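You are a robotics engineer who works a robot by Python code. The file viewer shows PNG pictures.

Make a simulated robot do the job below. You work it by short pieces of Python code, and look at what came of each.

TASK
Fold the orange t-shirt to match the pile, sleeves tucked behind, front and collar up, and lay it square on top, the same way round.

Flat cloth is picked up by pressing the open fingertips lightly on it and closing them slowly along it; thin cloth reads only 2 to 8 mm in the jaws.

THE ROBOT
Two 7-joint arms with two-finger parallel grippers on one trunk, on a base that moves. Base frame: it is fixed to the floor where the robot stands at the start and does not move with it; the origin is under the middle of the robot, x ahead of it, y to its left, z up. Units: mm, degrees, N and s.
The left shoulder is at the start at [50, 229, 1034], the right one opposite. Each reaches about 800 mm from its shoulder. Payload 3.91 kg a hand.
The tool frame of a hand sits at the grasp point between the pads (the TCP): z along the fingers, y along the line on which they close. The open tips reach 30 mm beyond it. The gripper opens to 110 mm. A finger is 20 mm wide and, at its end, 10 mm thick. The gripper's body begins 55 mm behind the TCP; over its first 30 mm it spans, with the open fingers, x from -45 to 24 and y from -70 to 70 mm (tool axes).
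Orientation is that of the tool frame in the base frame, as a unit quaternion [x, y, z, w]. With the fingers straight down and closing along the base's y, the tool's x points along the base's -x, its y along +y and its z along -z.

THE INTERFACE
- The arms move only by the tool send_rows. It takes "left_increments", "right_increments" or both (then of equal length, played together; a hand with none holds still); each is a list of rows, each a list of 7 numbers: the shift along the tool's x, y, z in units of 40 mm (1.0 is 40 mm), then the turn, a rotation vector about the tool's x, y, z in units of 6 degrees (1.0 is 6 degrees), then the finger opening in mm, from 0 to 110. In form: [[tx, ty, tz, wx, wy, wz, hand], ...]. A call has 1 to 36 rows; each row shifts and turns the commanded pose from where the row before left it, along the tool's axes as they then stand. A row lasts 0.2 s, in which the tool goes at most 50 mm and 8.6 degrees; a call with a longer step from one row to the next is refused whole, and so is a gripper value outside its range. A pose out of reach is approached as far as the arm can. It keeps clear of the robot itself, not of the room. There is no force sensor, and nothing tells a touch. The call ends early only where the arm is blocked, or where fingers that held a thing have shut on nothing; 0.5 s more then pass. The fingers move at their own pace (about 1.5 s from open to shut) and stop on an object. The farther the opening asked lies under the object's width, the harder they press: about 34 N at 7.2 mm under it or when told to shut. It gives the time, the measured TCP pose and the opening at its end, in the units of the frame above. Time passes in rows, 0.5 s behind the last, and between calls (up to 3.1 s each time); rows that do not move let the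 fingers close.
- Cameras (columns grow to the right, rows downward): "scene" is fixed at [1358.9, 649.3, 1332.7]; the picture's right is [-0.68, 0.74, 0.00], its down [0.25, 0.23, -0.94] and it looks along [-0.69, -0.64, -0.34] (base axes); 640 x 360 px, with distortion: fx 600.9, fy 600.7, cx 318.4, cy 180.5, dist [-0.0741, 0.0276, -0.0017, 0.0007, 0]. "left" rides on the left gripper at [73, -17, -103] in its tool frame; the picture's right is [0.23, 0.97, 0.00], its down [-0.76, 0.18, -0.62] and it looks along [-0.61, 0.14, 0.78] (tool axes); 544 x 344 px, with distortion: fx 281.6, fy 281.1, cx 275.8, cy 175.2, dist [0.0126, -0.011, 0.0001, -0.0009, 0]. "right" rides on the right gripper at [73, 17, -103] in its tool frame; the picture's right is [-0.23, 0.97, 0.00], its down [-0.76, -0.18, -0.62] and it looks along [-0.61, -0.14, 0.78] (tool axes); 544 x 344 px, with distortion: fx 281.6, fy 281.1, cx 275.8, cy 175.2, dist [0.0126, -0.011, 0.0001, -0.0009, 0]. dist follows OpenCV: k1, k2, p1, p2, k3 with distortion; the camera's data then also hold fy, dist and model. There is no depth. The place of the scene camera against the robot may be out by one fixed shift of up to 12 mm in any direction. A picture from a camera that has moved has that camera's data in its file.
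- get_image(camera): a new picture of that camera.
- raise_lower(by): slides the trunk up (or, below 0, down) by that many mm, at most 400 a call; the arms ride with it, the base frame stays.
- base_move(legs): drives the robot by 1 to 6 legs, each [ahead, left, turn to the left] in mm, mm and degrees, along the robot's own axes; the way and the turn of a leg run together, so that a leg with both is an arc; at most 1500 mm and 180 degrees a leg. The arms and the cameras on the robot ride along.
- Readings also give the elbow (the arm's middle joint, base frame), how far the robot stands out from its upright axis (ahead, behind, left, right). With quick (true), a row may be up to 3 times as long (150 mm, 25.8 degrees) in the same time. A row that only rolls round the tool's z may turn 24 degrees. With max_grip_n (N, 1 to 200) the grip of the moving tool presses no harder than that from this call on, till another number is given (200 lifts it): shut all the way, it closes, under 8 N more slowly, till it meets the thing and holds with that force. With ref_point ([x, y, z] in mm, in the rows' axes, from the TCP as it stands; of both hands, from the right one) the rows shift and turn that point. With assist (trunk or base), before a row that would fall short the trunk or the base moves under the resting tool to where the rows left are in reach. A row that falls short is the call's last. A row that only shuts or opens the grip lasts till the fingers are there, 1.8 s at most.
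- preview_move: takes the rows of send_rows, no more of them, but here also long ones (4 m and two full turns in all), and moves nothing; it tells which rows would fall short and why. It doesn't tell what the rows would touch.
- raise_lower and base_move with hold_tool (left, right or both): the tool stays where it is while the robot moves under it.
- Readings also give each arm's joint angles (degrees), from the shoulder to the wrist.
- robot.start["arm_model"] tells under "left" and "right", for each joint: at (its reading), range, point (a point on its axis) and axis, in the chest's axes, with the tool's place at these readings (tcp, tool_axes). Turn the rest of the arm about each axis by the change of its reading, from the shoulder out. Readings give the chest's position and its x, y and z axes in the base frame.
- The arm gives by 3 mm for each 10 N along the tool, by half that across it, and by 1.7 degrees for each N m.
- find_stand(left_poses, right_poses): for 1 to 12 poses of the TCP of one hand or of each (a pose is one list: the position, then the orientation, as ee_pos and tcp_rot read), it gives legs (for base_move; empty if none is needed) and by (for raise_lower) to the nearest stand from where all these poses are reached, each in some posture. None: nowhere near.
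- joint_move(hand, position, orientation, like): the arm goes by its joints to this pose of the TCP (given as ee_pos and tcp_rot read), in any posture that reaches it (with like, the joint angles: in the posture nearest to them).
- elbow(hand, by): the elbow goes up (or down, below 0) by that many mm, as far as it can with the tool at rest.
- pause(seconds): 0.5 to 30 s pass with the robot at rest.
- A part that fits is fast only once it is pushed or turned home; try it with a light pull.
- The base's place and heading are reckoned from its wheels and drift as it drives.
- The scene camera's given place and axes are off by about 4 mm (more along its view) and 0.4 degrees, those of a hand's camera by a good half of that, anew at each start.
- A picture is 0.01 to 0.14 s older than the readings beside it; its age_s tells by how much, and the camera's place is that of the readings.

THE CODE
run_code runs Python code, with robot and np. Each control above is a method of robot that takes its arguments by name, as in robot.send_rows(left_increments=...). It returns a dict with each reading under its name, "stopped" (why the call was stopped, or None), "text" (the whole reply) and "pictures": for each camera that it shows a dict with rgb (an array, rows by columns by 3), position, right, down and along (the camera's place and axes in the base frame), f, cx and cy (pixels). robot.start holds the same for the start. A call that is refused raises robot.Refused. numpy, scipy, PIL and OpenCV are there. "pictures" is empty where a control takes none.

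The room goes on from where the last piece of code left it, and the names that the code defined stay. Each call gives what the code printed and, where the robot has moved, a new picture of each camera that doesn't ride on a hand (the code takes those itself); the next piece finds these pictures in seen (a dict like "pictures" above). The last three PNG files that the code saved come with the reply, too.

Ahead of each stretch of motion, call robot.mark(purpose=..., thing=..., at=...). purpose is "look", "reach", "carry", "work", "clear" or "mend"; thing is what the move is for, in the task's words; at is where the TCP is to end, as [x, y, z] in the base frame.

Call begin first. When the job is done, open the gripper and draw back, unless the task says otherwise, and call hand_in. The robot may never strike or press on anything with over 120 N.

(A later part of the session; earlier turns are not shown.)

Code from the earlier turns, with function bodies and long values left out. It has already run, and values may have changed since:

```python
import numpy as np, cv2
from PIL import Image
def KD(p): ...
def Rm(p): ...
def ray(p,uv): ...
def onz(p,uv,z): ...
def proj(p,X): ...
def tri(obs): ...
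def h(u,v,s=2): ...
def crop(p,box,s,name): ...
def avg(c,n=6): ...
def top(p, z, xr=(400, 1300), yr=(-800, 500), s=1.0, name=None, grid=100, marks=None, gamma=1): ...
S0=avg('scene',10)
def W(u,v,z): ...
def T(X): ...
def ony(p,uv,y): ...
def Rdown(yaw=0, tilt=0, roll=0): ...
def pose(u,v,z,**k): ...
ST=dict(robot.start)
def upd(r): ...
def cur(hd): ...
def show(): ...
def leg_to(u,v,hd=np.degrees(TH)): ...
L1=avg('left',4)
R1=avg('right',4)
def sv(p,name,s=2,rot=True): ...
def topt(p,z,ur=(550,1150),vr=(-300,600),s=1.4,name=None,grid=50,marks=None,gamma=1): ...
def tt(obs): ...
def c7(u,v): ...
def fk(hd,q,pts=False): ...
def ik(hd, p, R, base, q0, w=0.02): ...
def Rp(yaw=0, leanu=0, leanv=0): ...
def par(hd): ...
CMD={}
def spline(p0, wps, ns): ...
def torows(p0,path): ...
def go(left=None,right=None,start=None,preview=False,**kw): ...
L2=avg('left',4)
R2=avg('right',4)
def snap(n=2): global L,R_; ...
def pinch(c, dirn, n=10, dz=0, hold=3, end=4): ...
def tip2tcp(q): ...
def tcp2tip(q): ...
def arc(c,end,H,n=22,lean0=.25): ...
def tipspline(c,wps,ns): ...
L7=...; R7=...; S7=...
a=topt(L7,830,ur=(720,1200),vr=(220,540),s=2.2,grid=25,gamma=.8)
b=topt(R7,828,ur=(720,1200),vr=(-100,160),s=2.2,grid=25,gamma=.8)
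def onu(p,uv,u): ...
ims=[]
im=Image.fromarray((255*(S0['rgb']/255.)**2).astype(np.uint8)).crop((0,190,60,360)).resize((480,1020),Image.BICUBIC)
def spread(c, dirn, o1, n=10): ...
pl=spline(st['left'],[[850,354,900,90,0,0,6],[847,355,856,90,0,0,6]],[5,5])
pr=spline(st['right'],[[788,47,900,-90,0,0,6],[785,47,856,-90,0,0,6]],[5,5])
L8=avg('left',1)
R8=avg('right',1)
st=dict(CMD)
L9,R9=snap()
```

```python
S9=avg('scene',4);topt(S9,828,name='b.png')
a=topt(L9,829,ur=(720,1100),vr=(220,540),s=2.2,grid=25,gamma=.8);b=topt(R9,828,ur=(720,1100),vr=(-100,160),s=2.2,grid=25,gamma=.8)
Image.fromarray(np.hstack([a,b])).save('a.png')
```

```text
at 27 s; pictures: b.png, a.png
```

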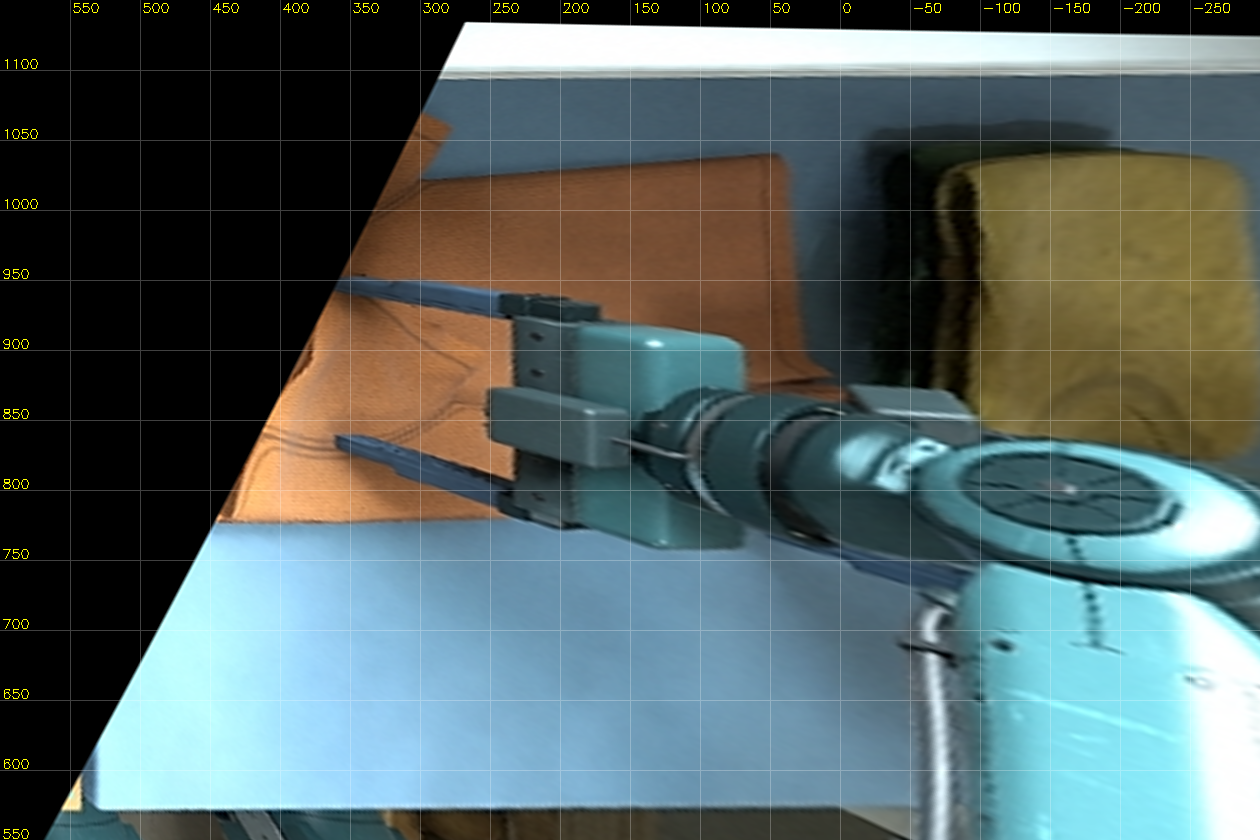

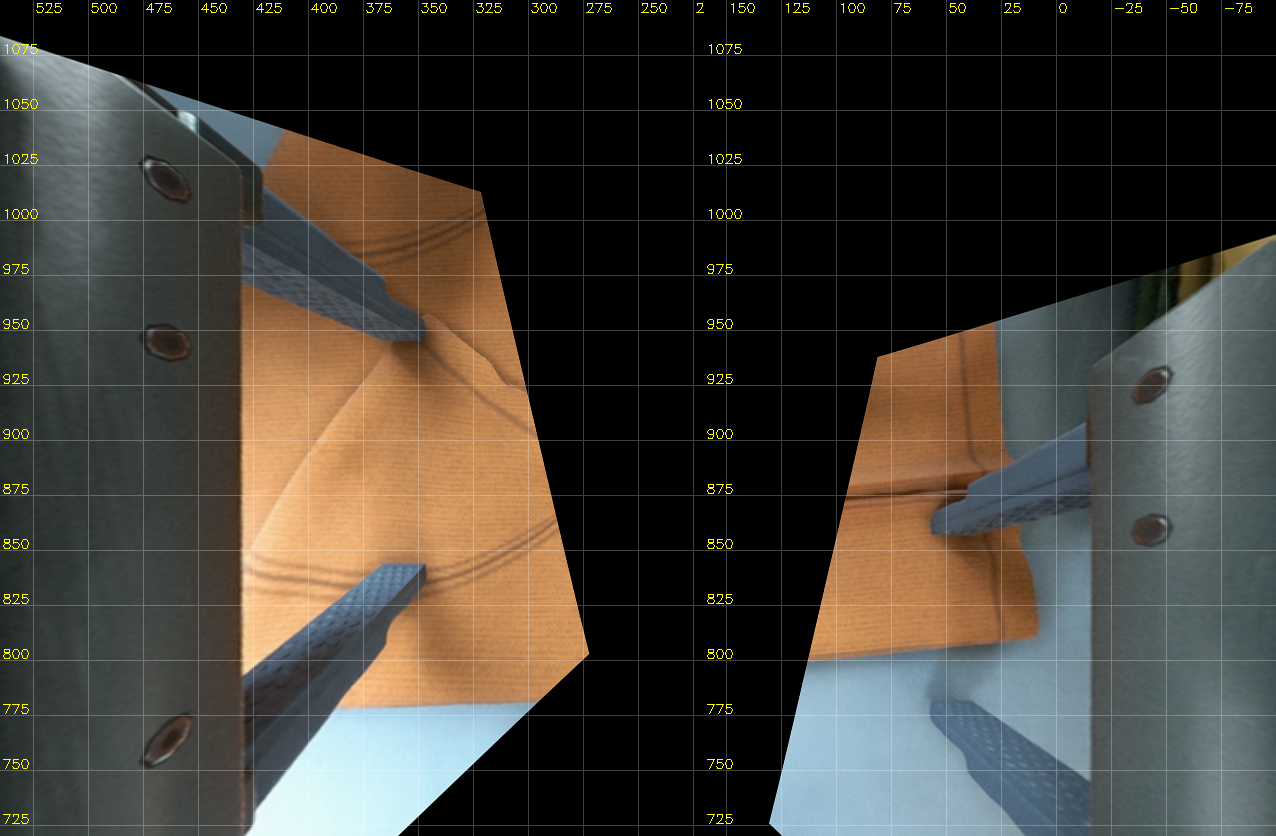

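```python
st=dict(CMD)
def off(c,du=0,dv=0,dz=0,**k):
    q=np.array(c,float);q[:3]+=[du,dv,dz]
    for n,i in dict(yaw=3,lu=4,lv=5,o=6).items():
        if n in k:q[i]=k[n]
    return q
pl=spline(st['left'],[off(st['left'],0,0,-1),off(st['left'],-30,0,-1)],[1,7])
pr=spline(st['right'],[off(st['right'],0,0,-1.5),off(st['right'],-57,0,-1.5)],[1,7])
robot.mark(purpose='work',thing='slide the orange t-shirt nearer, clear of the window sill',at=list(W(759,355,855)))
r=go(pl,pr,start=st)
def tops(zl=829,zr=828,ur=(600,1050),vl=(220,540),vr=(-100,160),s=2.2):
    global L,R_,S
    L=avg('left',2);R_=avg('right',2);S=avg('scene',3)
    a=topt(L,zl,ur=ur,vr=vl,s=s,grid=25,gamma=.8);b=topt(R_,zr,ur=ur,vr=vr,s=s,grid=25,gamma=.8)
    Image.fromarray(np.hstack([a,b])).save('a.png');topt(S,828,name='b.png')
tops()
```

```text
left 8 max step 6.4 0.0
right 8 max step 12.1 0.0
left at [863.4 355.6 855.5  90.    0.1   0.1 100. ] err [-0.6  0.6  0.5  0.   0.1  0.1  0. ] q [ 114.   27. -126.   84.  -65.   70.  -45.]
right at [763.1  47.6 855.6 -90.1  -0.1  -0.3  76.2] err [ 0.1  0.6  1.1 -0.1 -0.1 -0.3  0.2] q [ 121.   33. -126.  110.  -70.   65.  -26.]
at 29 s; pictures: scene, a.png, b.png
```

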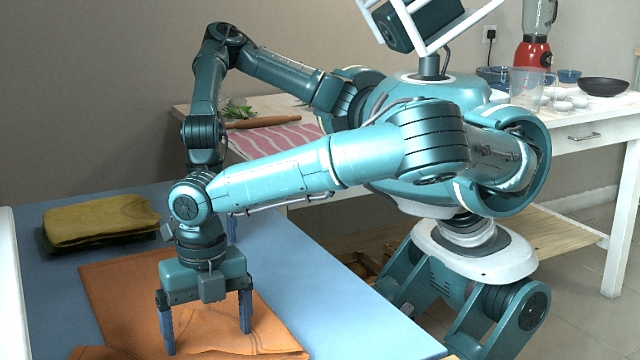

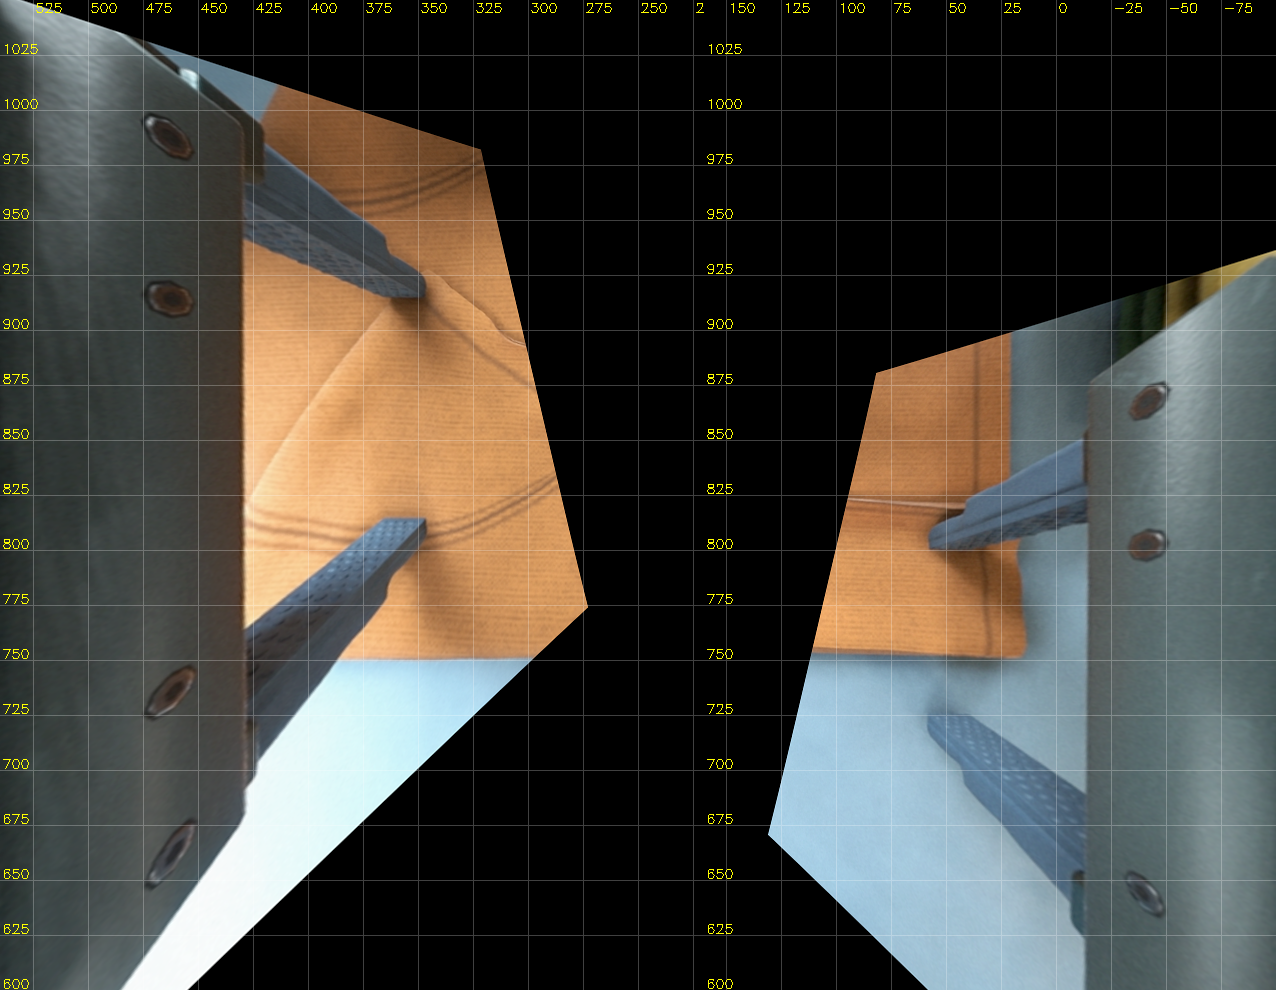

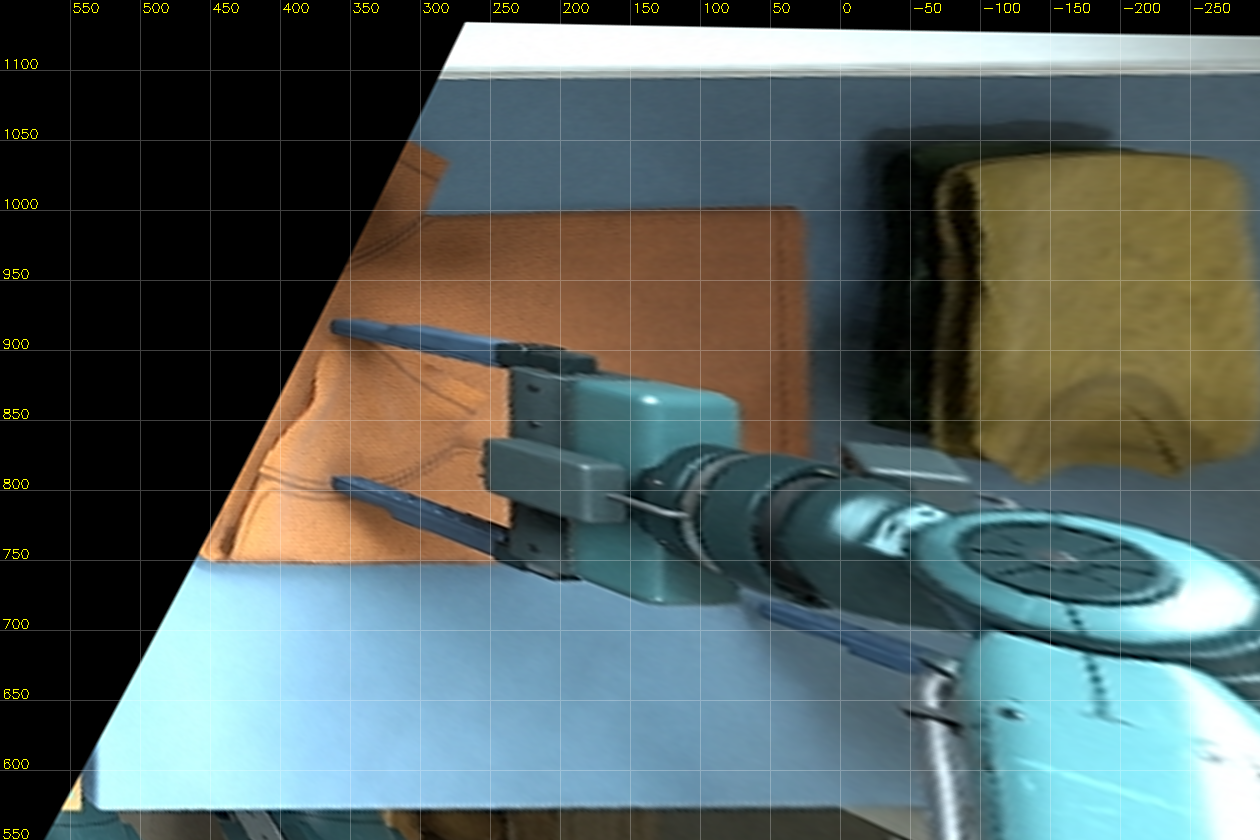

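```python
st=dict(CMD)
pl=spline(st['left'],[off(st['left'],-100)],[10]);pr=spline(st['right'],[off(st['right'],-104)],[10])
r=go(pl,pr,start=st)
st=dict(CMD)
pl=spline(st['left'],[off(st['left'],0,0,35),[870,345,935,90,0,0,70],[950,335,925,90,0,0,48]],[3,4,5])
pr=spline(st['right'],[off(st['right'],0,0,35),[780,45,935,-90,0,0,60],[878,42,925,-90,0,0,44]],[3,4,5])
robot.mark(purpose='reach',thing='far sleeve and far hem corner of the orange t-shirt',at=list(W(950,335,852)))
r=go(pl,pr,start=st)
tops(827,826);L10,R10,S10=L,R_,S
```

```text
left 10 max step 14.8 0.0
right 10 max step 15.4 0.0
left at [762.9 355.7 856.1  90.   -0.1   0.2 100. ] err [-1.1  0.7  1.1  0.  -0.1  0.2  0. ] q [ 120.   38. -125.  110.  -72.   68.  -28.]
right at [659.1  47.8 855.  -90.1  -0.1  -0.3  76.2] err [ 0.1  0.8  0.5 -0.1 -0.1 -0.3  0.2] q [ 128.   37. -128.  132.  -75.   61.   -8.]
left 12 max step 37.3 0.0
right 12 max step 41.9 0.0
left at [948.7 334.7 925.3  90.    0.3  -0.   49.5] err [-1.3 -0.3  0.3  0.   0.3 -0.   1.5] q [ 109.   12. -117.   47.  -61.   87.  -61.]
right at [877.7  41.5 925.3 -90.    0.1  -0.3  43.5] err [-0.3 -0.5  0.3  0.   0.1 -0.3 -0.5] q [ 118.   24. -121.   77.  -60.   79.  -47.]
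at 34 s; pictures: scene, a.png, b.png
```

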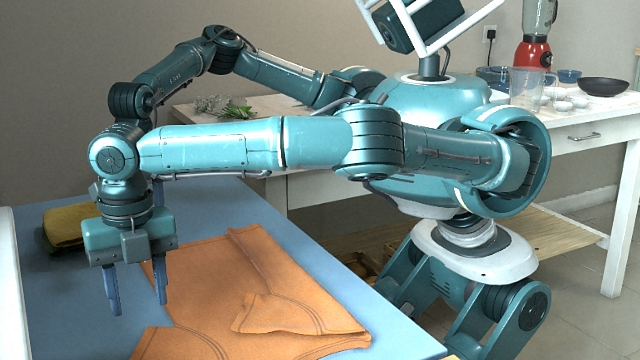

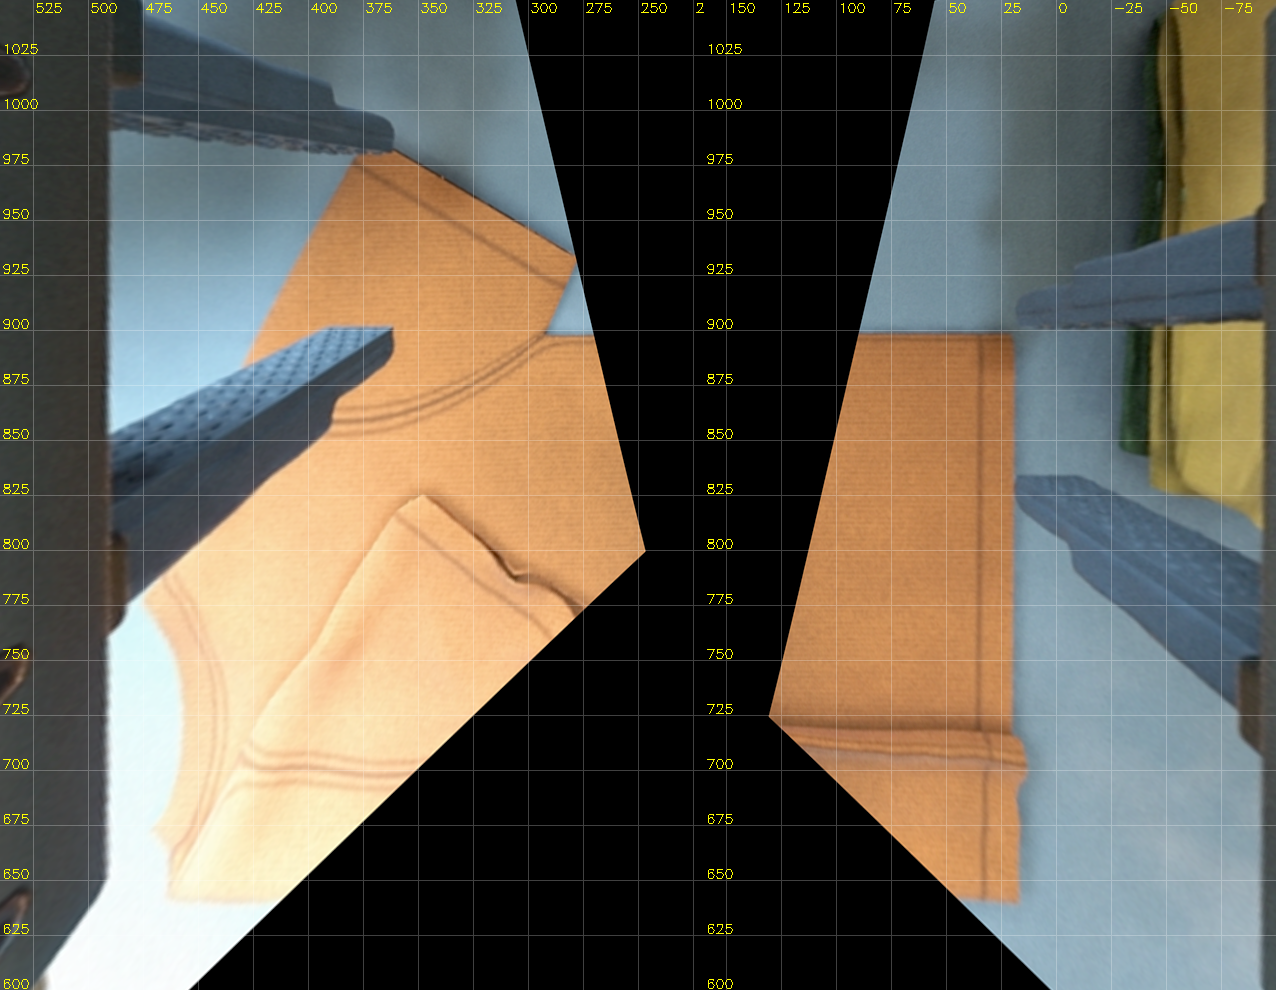

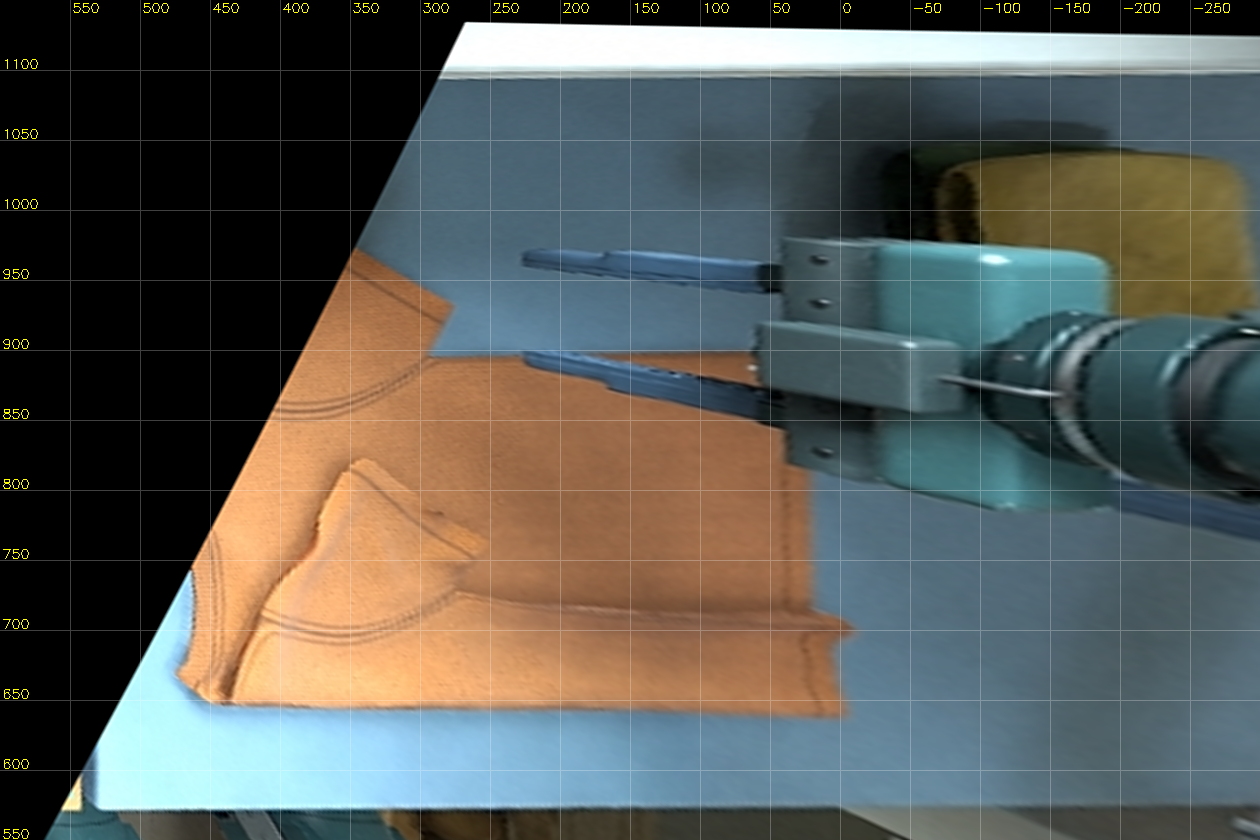

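```python
st=dict(CMD)
pl=spline(st['left'],[[961,347,864,90,0,0,46],[961,347,849.7,90,0,0,46]],[4,3])
pr=spline(st['right'],[[883,42,864,-90,0,0,42],[883,42,849.7,-90,0,0,42]],[4,3])
r=go(pl,pr,start=st)
La=avg('left',1);Ra=avg('right',1)
Image.fromarray(np.hstack([La['rgb'],Ra['rgb']])).save('c.png')
ok=all(.9<par(hd)[2]-CMD[hd][2]<6 for hd in('left','right'));print(ok)
if ok:
    st=dict(CMD)
    robot.mark(purpose='work',thing='pinch the far side of the orange t-shirt',at=list(W(940,347,850)))
    r=go(pinch(st['left'],(-1,0)),pinch(st['right'],(-1,0)),start=st)
L11,R11=snap()
```

```text
left 7 max step 21.3 0.0
right 7 max step 20.6 0.0
left at [959.7 347.8 853.1  90.   -0.2   0.1  46.6] err [-1.3  0.8  3.4  0.  -0.2  0.1  0.6] q [ 101.   13. -118.   46.  -64.   80.  -62.]
right at [883.   41.8 853.4 -89.9  -0.1  -0.2  43.5] err [-0.  -0.2  3.7  0.1 -0.1 -0.2  1.5] q [ 111.   23. -123.   77.  -64.   72.  -46.]
True
left 13 max step 2.3 0.0
right 13 max step 2.1 0.0
left at [939.5 347.2 853.2  89.7  -0.1  -0.2   3.2] err [-0.5  0.2  3.5 -0.3 -0.1 -0.2  3.2] q [ 104.   17. -120.   56.  -64.   77.  -58.]
right at [864.1  42.4 853.2 -90.3  -0.2  -0.3   3.2] err [ 0.1  0.4  3.5 -0.3 -0.2 -0.3  3.2] q [ 112.   25. -124.   83.  -66.   70.  -42.]
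at 39 s; pictures: scene, c.png, a.png, b.png
```

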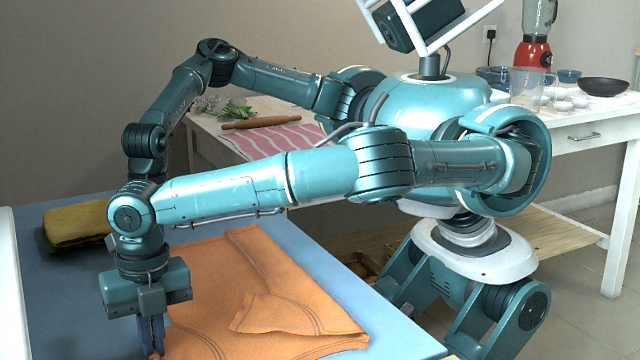

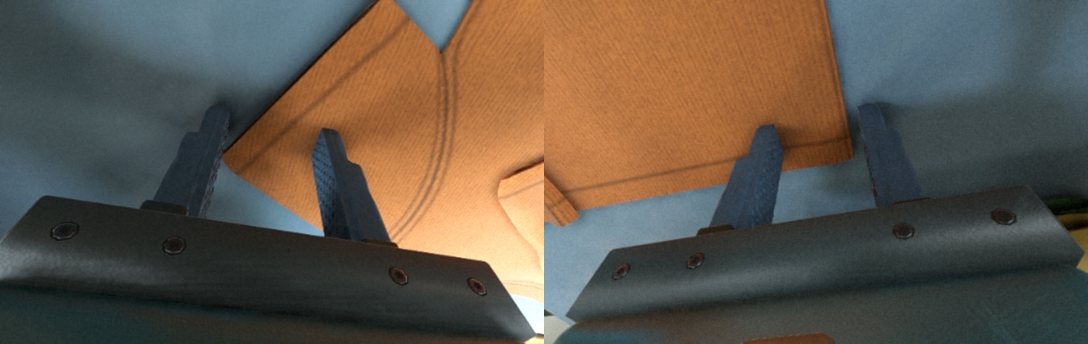

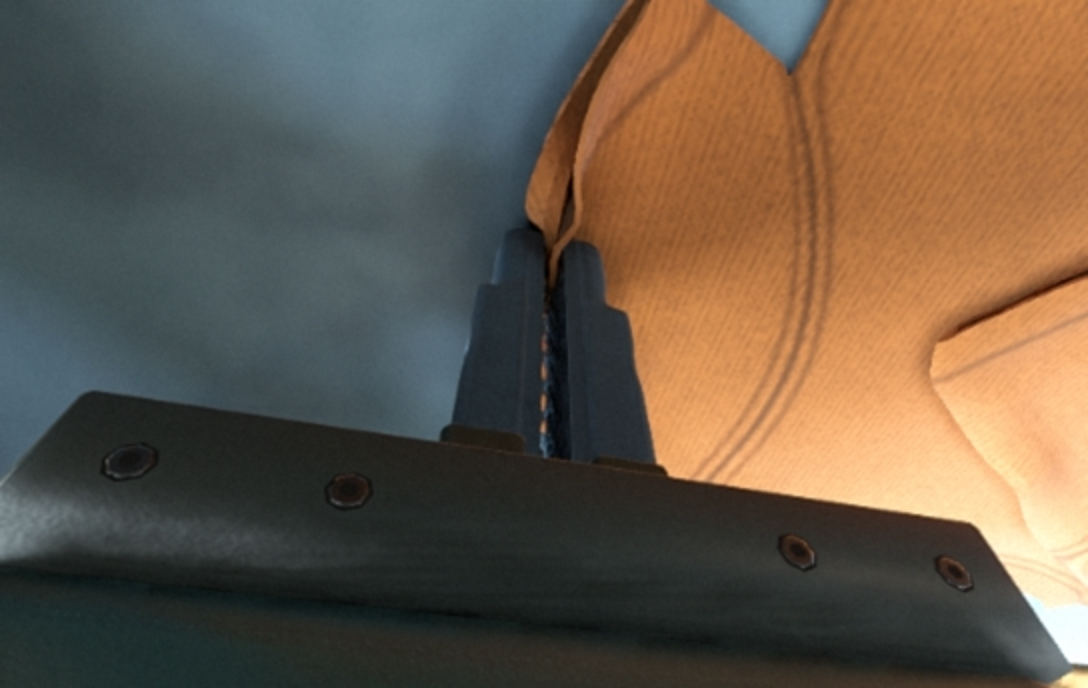

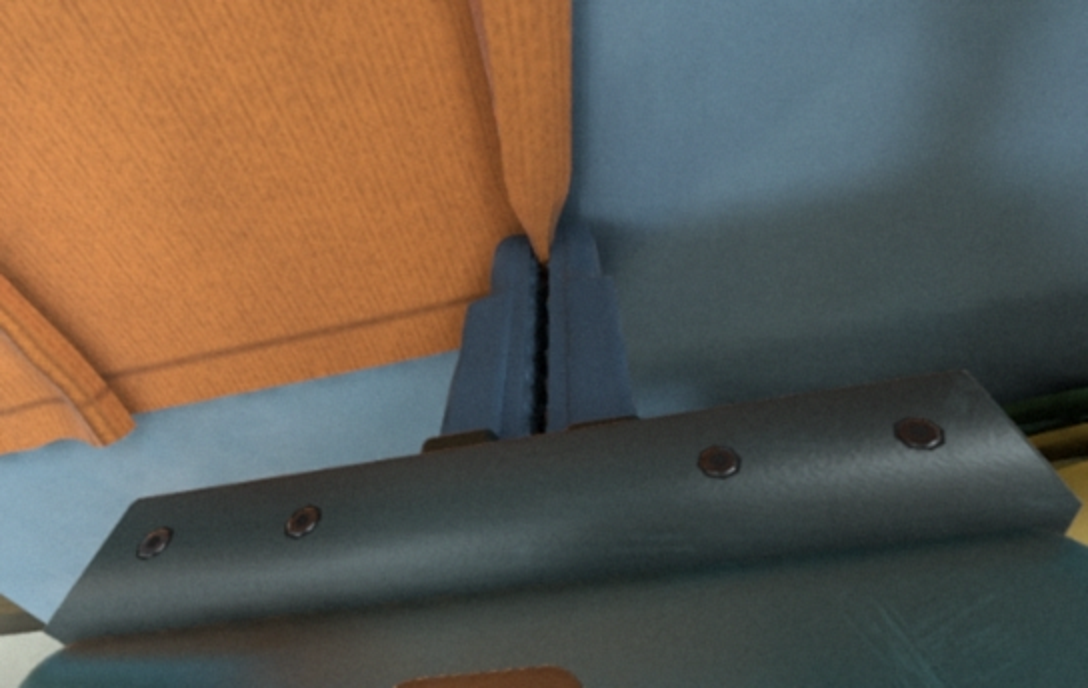

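```python
st=dict(CMD)
pl=arc(st['left'],[726,347,846,90,-35,0,0],84,lean0=.15);pr=arc(st['right'],[803,42,839,-90,-35,0,0],28,lean0=.15)
r=go(pl,pr,start=st,preview=True)
if 'every row' in r['text']:
    robot.mark(purpose='work',thing='fold the far side and sleeve of the orange t-shirt onto its back',at=list(W(*pl[-1][:3])))
    r=go(pl,pr,start=st)
    tops(830,828);L12,R12,S12=L,R_,S
    Image.fromarray(np.hstack([L['rgb'],R_['rgb']])).save('c.png')
```

```text
left 22 max step 20.3 2.3
right 22 max step 6.7 2.3
left hand would fall short: row 22 (row 22: joint 4 at its end (1 is at the shoulder); short by 5.0 mm and 1.0 degrees; the last pose is in reach with the trunk moved by -50.0 mm; with assist the robot looks for a place from which the rows are in reach)
at 39 s; pictures: scene
```

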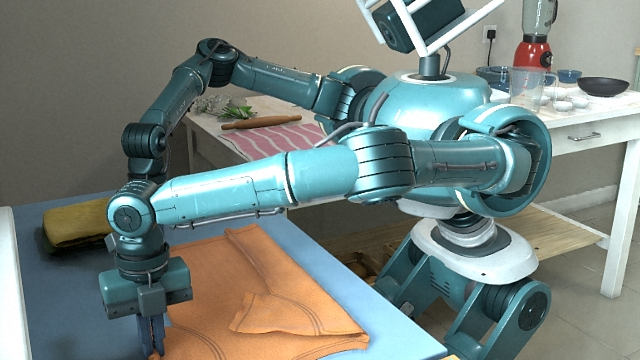

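```python
st=dict(CMD)
pl=arc(st['left'],[726,347,846,90,-26,0,0],84,lean0=.15);pr=arc(st['right'],[803,42,839,-90,-35,0,0],28,lean0=.15)
r=go(pl,pr,start=st,preview=True)
if 'every row' in r['text']:
    robot.mark(purpose='work',thing='fold the far side and sleeve of the orange t-shirt onto its back',at=list(W(*pl[-1][:3])))
    r=go(pl,pr,start=st)
    tops(830,828);L12,R12,S12=L,R_,S
    Image.fromarray(np.hstack([L['rgb'],R_['rgb']])).save('c.png')
```

```text
left 22 max step 20.0 1.7
right 22 max step 6.7 2.3
every row is in reach
left 22 max step 20.0 1.7
right 22 max step 6.7 2.3
left at [712.2 346.9 873.4  89.9 -26.    0.1   3.2] err [-0.7 -0.1  0.4 -0.1  0.   0.1  3.2] q [ 128.   43. -127.  139. -107.   64.    7.]
right at [786.   42.4 864.7 -90.1 -35.1  -0.2   3.2] err [ 0.2  0.4  1.1 -0.1 -0.1 -0.2  3.2] q [ 120.   39. -126.  129. -120.   64.    9.]
at 45 s; pictures: scene, a.png, b.png, c.png
```

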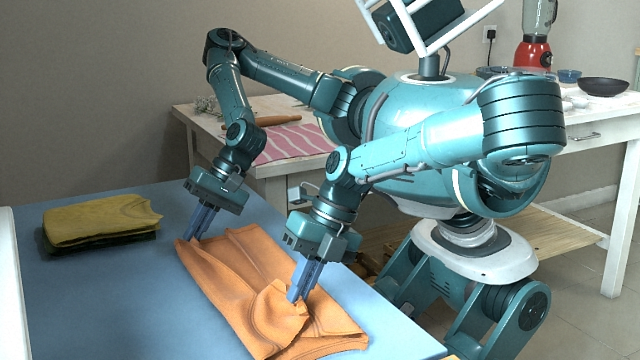

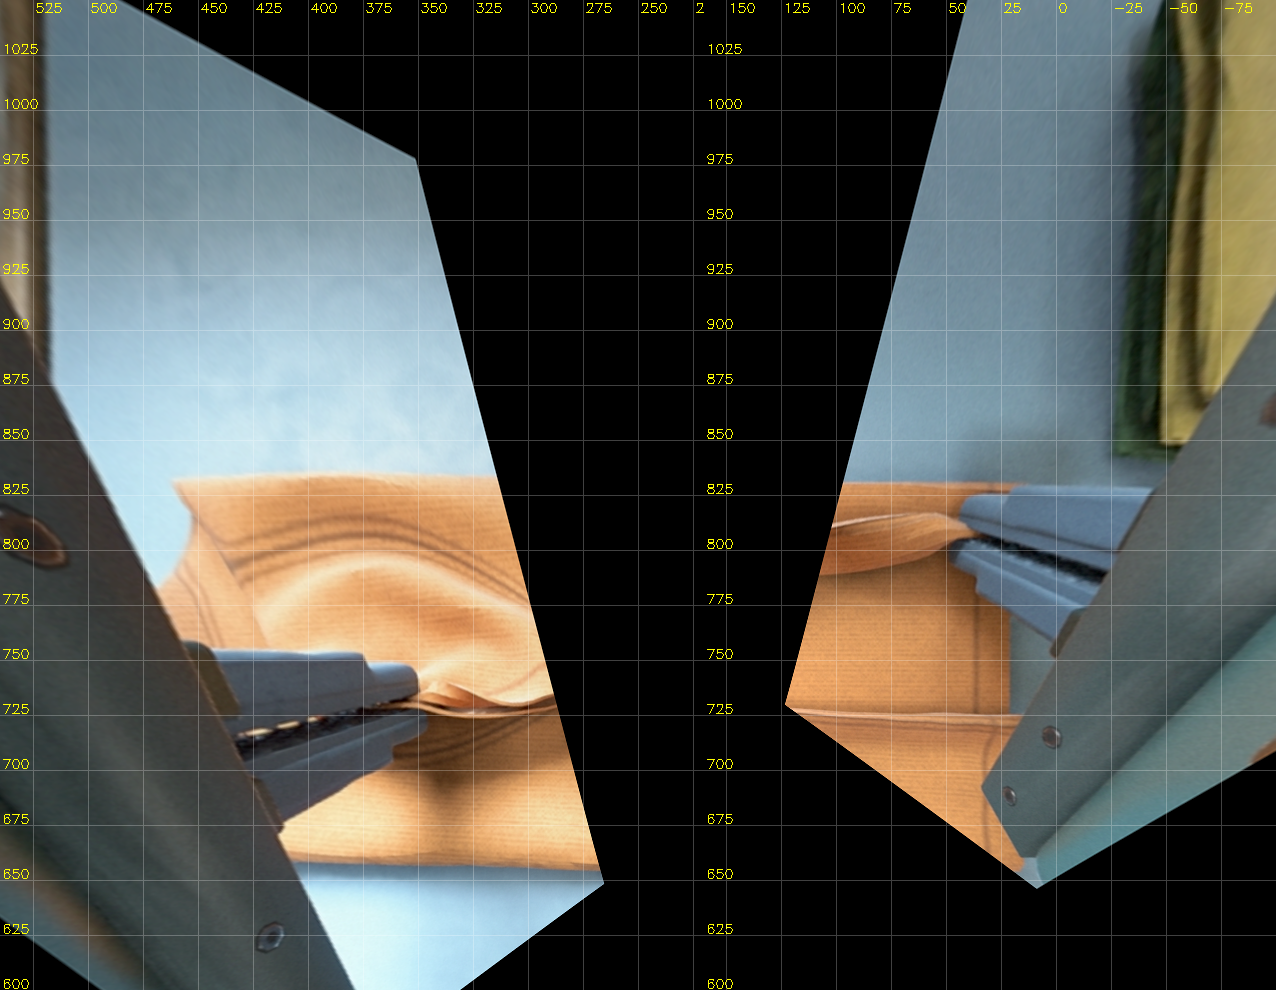

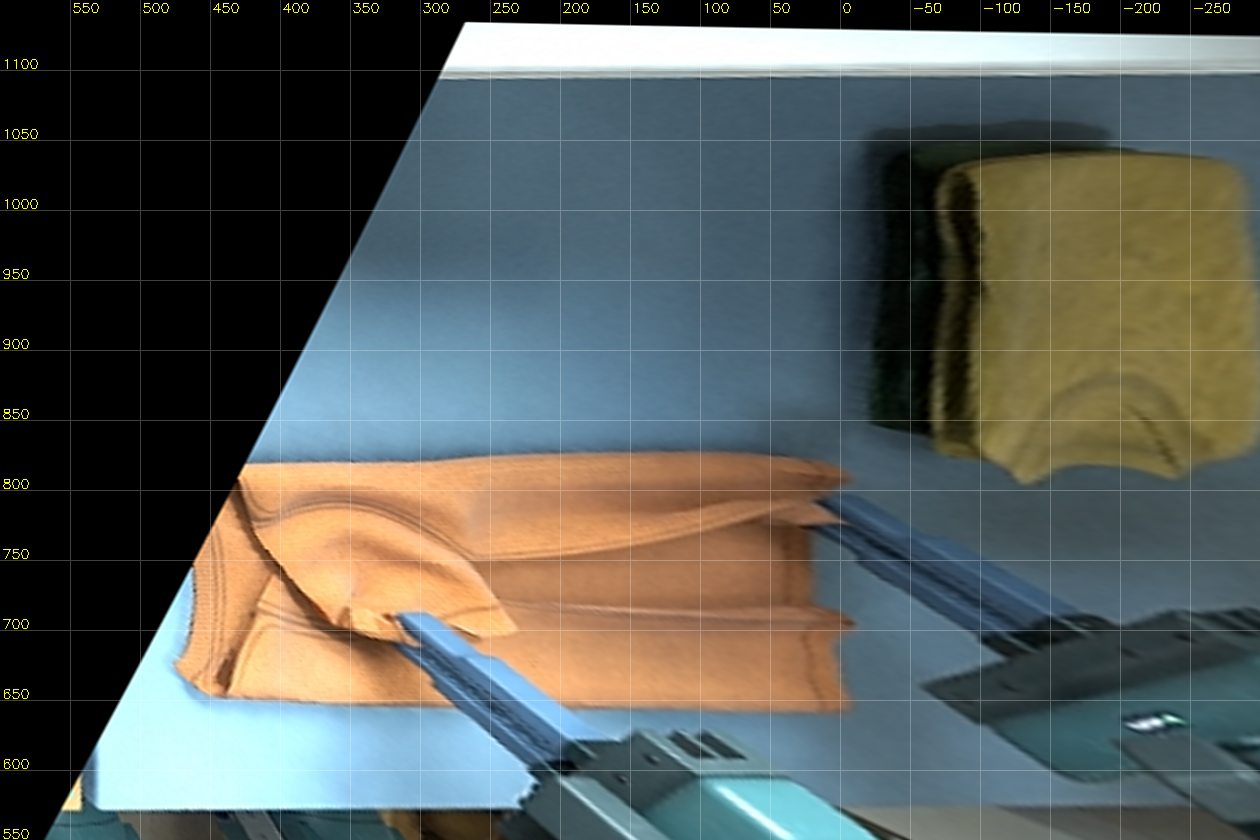

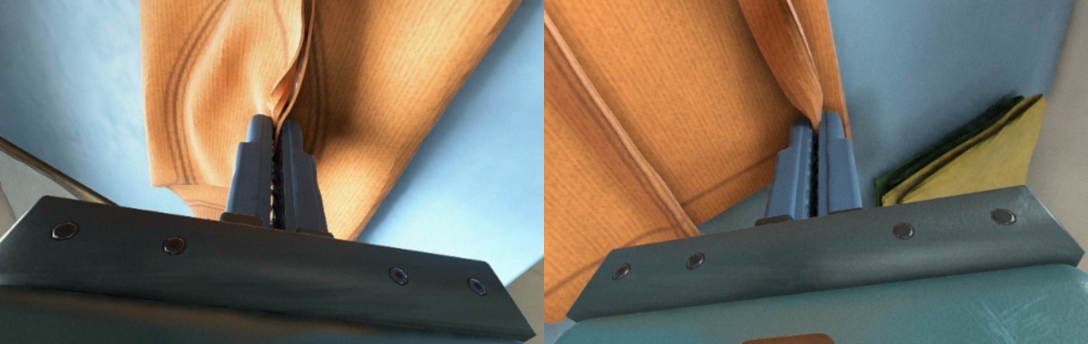

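```python
crop(S12,(160,210,380,360),6,'a.png');sv(L12,'b.png',rot=False)
def ikseq(hd,seq,base,q=None,verbose=True):
    q=np.array(ST[hd+'_joint angles'] if q is None else q);worst=0;res=[]
    prev=None
    for s in seq:
        s=np.array(s,float)
        steps=[s] if prev is None else [prev+(s-prev)*k for k in (.34,.67,1)]
        for x in steps:
            c=tip2tcp(np.r_[x[:6],0]);q,e,el=ik(hd,W(*c[:3]),Rp(*c[3:6]),base,q)
        worst=max(worst,e);prev=s;res.append(q)
        if verbose: print(' ',hd,s,q.round(),round(e,1),el.round())
    return worst,res
for base in [(339,189,-19.3,1034),(339,300,-19.3,1034),(320,230,0,1034)]:
    print(base)
    ikseq('left',[(700,340,920,90,0,0),(675,45,822,0,0,0),(675,240,1020,0,0,10),(675,425,845,0,0,25),(675,440,822,0,0,8)],base)
    ikseq('right',[(800,45,920,-90,0,0),(800,45,822,-180,0,0),(800,240,1020,-180,0,10),(800,425,845,-180,0,25),(800,440,822,-180,0,8)],base)
```

```text
(339, 189, -19.3, 1034)
  left [700. 340. 920.  90.   0.   0.] [ 128.   42. -112.  120.  -64.   81.  -20.] 0.0 [246. 424. 142.]
  left [675.  45. 822.   0.   0.   0.] [ 105.  -12. -102.   87.  -74.   76.  -86.] 0.0 [340. 147.  75.]
  left [ 675.  240. 1020.    0.    0.   10.] [120.  32. -84. 111. -57.  90. -97.] 0.0 [286. 376. 138.]
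  left [675. 425. 845.   0.   0.  25.] [  98.   81.  -96.  128.  -70.   73. -136.] 0.0 [119. 532.   7.]
  left [675. 440. 822.   0.   0.   8.] [  99.   73.  -98.  130.  -84.   82. -124.] 0.0 [158. 520.  14.]
  right [800.  45. 920. -90.   0.   0.] [ 116.   36. -105.   98.  -69.   88.  -31.] 0.0 [ 289. -394.  110.]
  right [ 800.   45.  822. -180.    0.    0.] [ 113.   34. -119.  101.  -73.   72.   60.] 0.0 [ 300. -386.   96.]
  right [ 800.  240. 1020. -180.    0.   10.] [ 125.   -8. -105.   56.  -56.  103.   61.] 0.0 [ 303. -167.  169.]
  right [ 800.  425.  845. -180.    0.   25.] [ 93. -20. -90.  57. -93. 102.  76.] 127.0 [ 334. -104.   16.]
  right [ 800.  440.  822. -180.    0.    8.] [ 91. -20. -90.  55. -92.  89.  75.] 87.0 [ 334. -104.    5.]
(339, 300, -19.3, 1034)
  left [700. 340. 920.  90.   0.   0.] [ 122.   22. -104.  111.  -62.   79.   -8.] 0.0 [302. 329. 152.]
  left [675.  45. 822.   0.   0.   0.] [ 91. -20. -90.  74. -89.  85. -87.] 51.4 [334. 104.   7.]
  left [ 675.  240. 1020.    0.    0.   10.] [105.   8. -68.  98. -72. 101. -85.] 0.0 [347. 254.  89.]
  left [675. 425. 845.   0.   0.  25.] [  73.   59.  -69.  131.  -83.   77. -111.] 0.0 [218. 487. -43.]
  left [675. 440. 822.   0.   0.   8.] [  78.   50.  -76.  130.  -91.   91. -102.] 0.0 [259. 455. -38.]
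  right [800.  45. 920. -90.   0.   0.] [ 120.   51. -111.  100.  -71.   90.  -44.] 0.0 [ 235. -458.   99.]
  right [ 800.   45.  822. -180.    0.    0.] [ 115.   50. -122.  103.  -77.   75.   47.] 0.0 [ 245. -457.   81.]
  right [ 800.  240. 1020. -180.    0.   10.] [ 128.   12. -108.   77.  -57.   99.   59.] 0.0 [ 295. -275.  186.]
  right [ 800.  425.  845. -180.    0.   25.] [ 92. -20. -90.  52. -96. 111.  71.] 37.1 [ 334. -104.   10.]
  right [ 800.  440.  822. -180.    0.    8.] [ 90. -20. -89.  49. -94.  98.  69.] 0.0 [ 335. -105.    1.]
(320, 230, 0, 1034)
  left [700. 340. 920.  90.   0.   0.] [ 116.   11. -100.   95.  -65.   83.  -29.] 0.0 [329. 268. 132.]
  left [675.  45. 822.   0.   0.   0.] [ 91. -20. -90.  83. -89.  81. -97.] 86.5 [334. 104.   7.]
  left [ 675.  240. 1020.    0.    0.   10.] [ 113.    1.  -78.   86.  -64.   94. -109.] 0.0 [333. 216. 127.]
  left [675. 425. 845.   0.   0.  25.] [  87.   41.  -84.  108.  -74.   76. -134.] 0.0 [296. 419. -12.]
  left [675. 440. 822.   0.   0.   8.] [  92.   35.  -91.  109.  -84.   83. -126.] 0.0 [315. 390.   7.]
  right [800.  45. 920. -90.   0.   0.] [ 131.   70. -118.  113.  -74.   95.  -30.] 0.0 [ 149. -514.   74.]
  right [ 800.   45.  822. -180.    0.    0.] [ 123.   71. -127.  116.  -83.   81.   61.] 0.0 [ 154. -517.   54.]
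  right [ 800.  240. 1020. -180.    0.   10.] [ 130.   25. -112.   85.  -57.  101.   72.] 0.0 [ 274. -345.  181.]
  right [ 800.  425.  845. -180.    0.   25.] [ 93. -20. -96.  29. -92. 112.  67.] 1.9 [ 334. -104.   13.]
  right [ 800.  440.  822. -180.    0.    8.] [ 91.  -6. -90.  52. -91.  98.  77.] 0.0 [ 357. -179.    4.]
at 45 s; pictures: a.png, b.png
```

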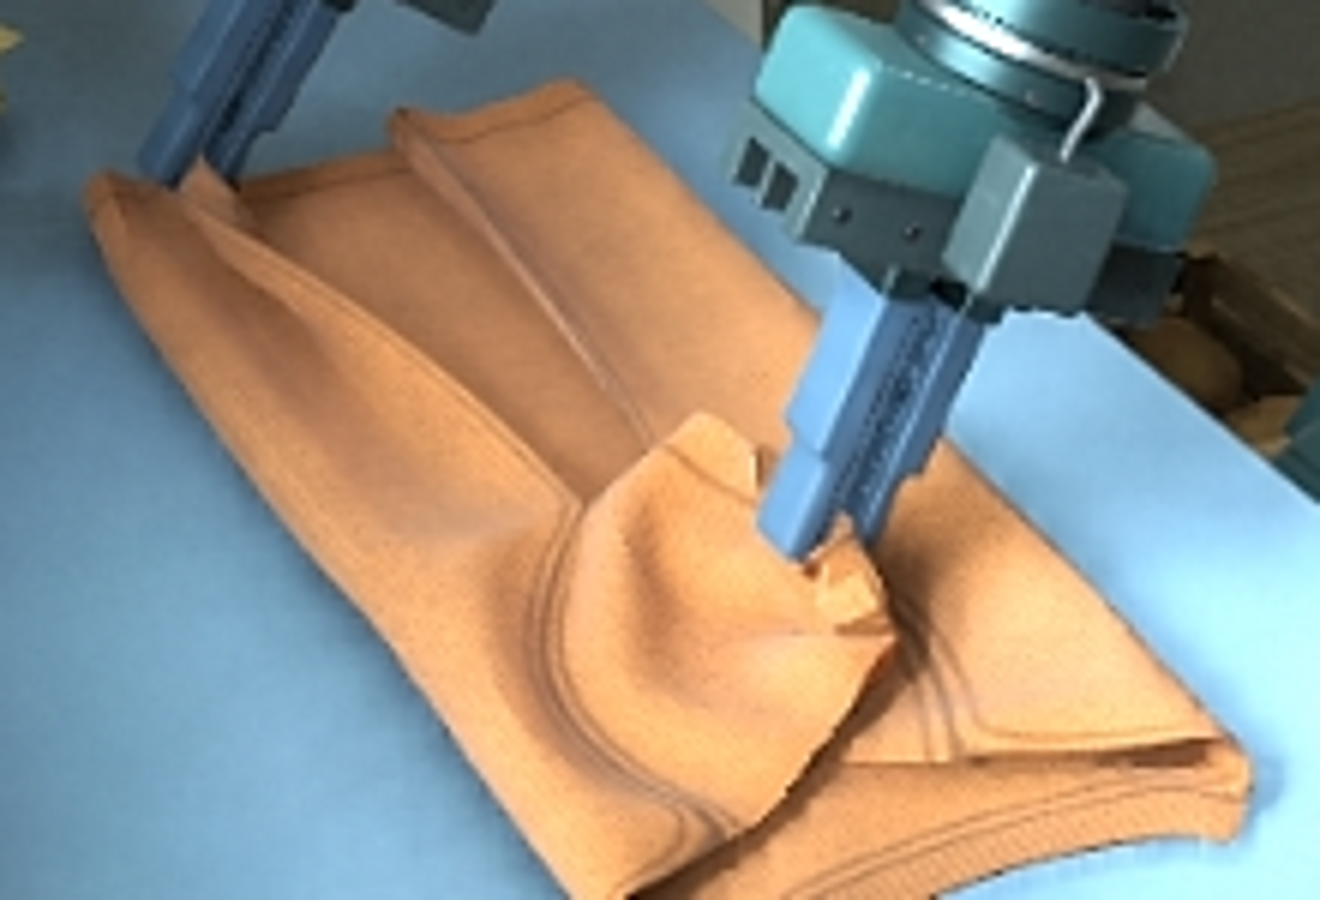

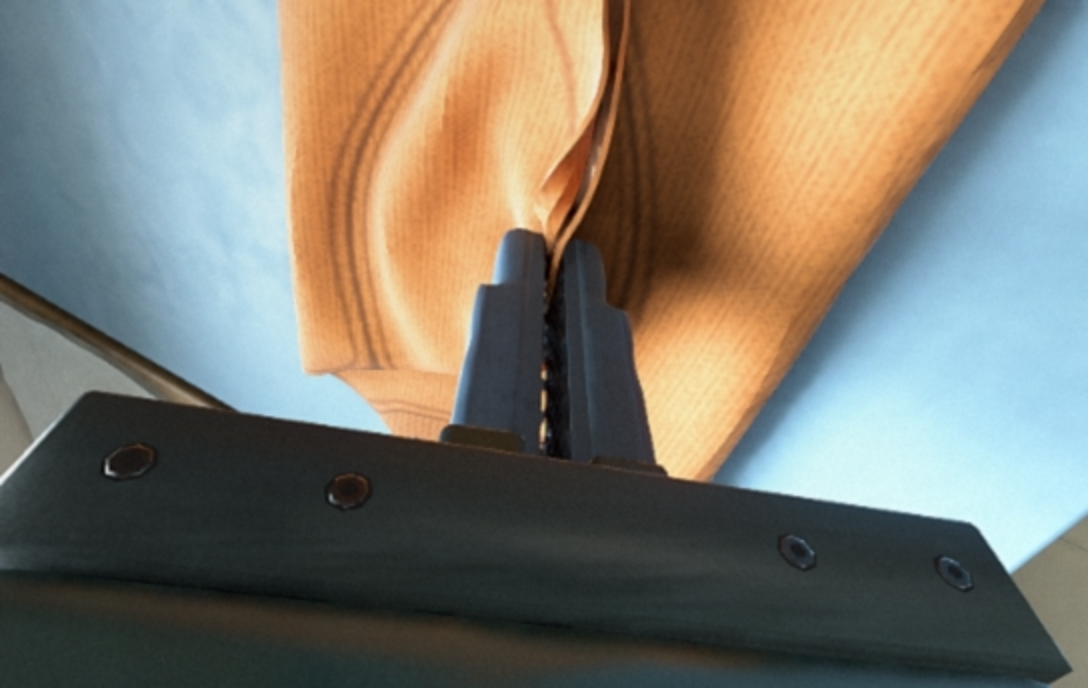

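```python
st=dict(CMD)
pl=tipspline(st['left'],[[709,347,843,90,-22,0,0],[708,347,843,90,-21,0,0],[697,349,843,90,-12,0,20],[675,354,839,90,0,0,20],[655,356,840,90,5,0,20],[660,335,910,75,0,0,30]],[3,1,3,3,3,4])
pr=tipspline(st['right'],[[800,42,837,-90,-30,0,0],[800,42,837,-90,-29,0,0],[789,42,837,-90,-16,0,20],[770,42,833,-90,-3,0,20],[752,42,833,-90,3,0,20],[770,42,900,-105,0,0,30]],[3,1,3,3,3,4])
r=go(pl,pr,start=st,preview=True)
if 'every row' in r['text']:
    robot.mark(purpose='clear',thing='far side of the orange t-shirt',at=list(W(*pl[-1][:3])))
    r=go(pl,pr,start=st)
    tops(832,828,ur=(560,950));L13,R13,S13=L,R_,S
    crop(S13,(160,210,380,360),6,'c.png')
```

```text
left 17 max step 25.1 5.4
right 17 max step 23.7 5.3
every row is in reach
left 17 max step 25.1 5.4
right 17 max step 23.7 5.3
left at [659.  334.9 940.5  74.9  -0.2  -0.2  28.9] err [-1.  -0.1  0.5 -0.1 -0.2 -0.2 -1.1] q [ 132.   43. -115.  129.  -63.   77.  -30.]
right at [ 769.8   42.   930.8 -105.    -0.1   -0.2   28.7] err [-0.2 -0.   0.8 -0.  -0.1 -0.2 -1.3] q [ 124.   36. -116.  106.  -65.   78.  -14.]
at 49 s; pictures: scene, a.png, b.png, c.png
```

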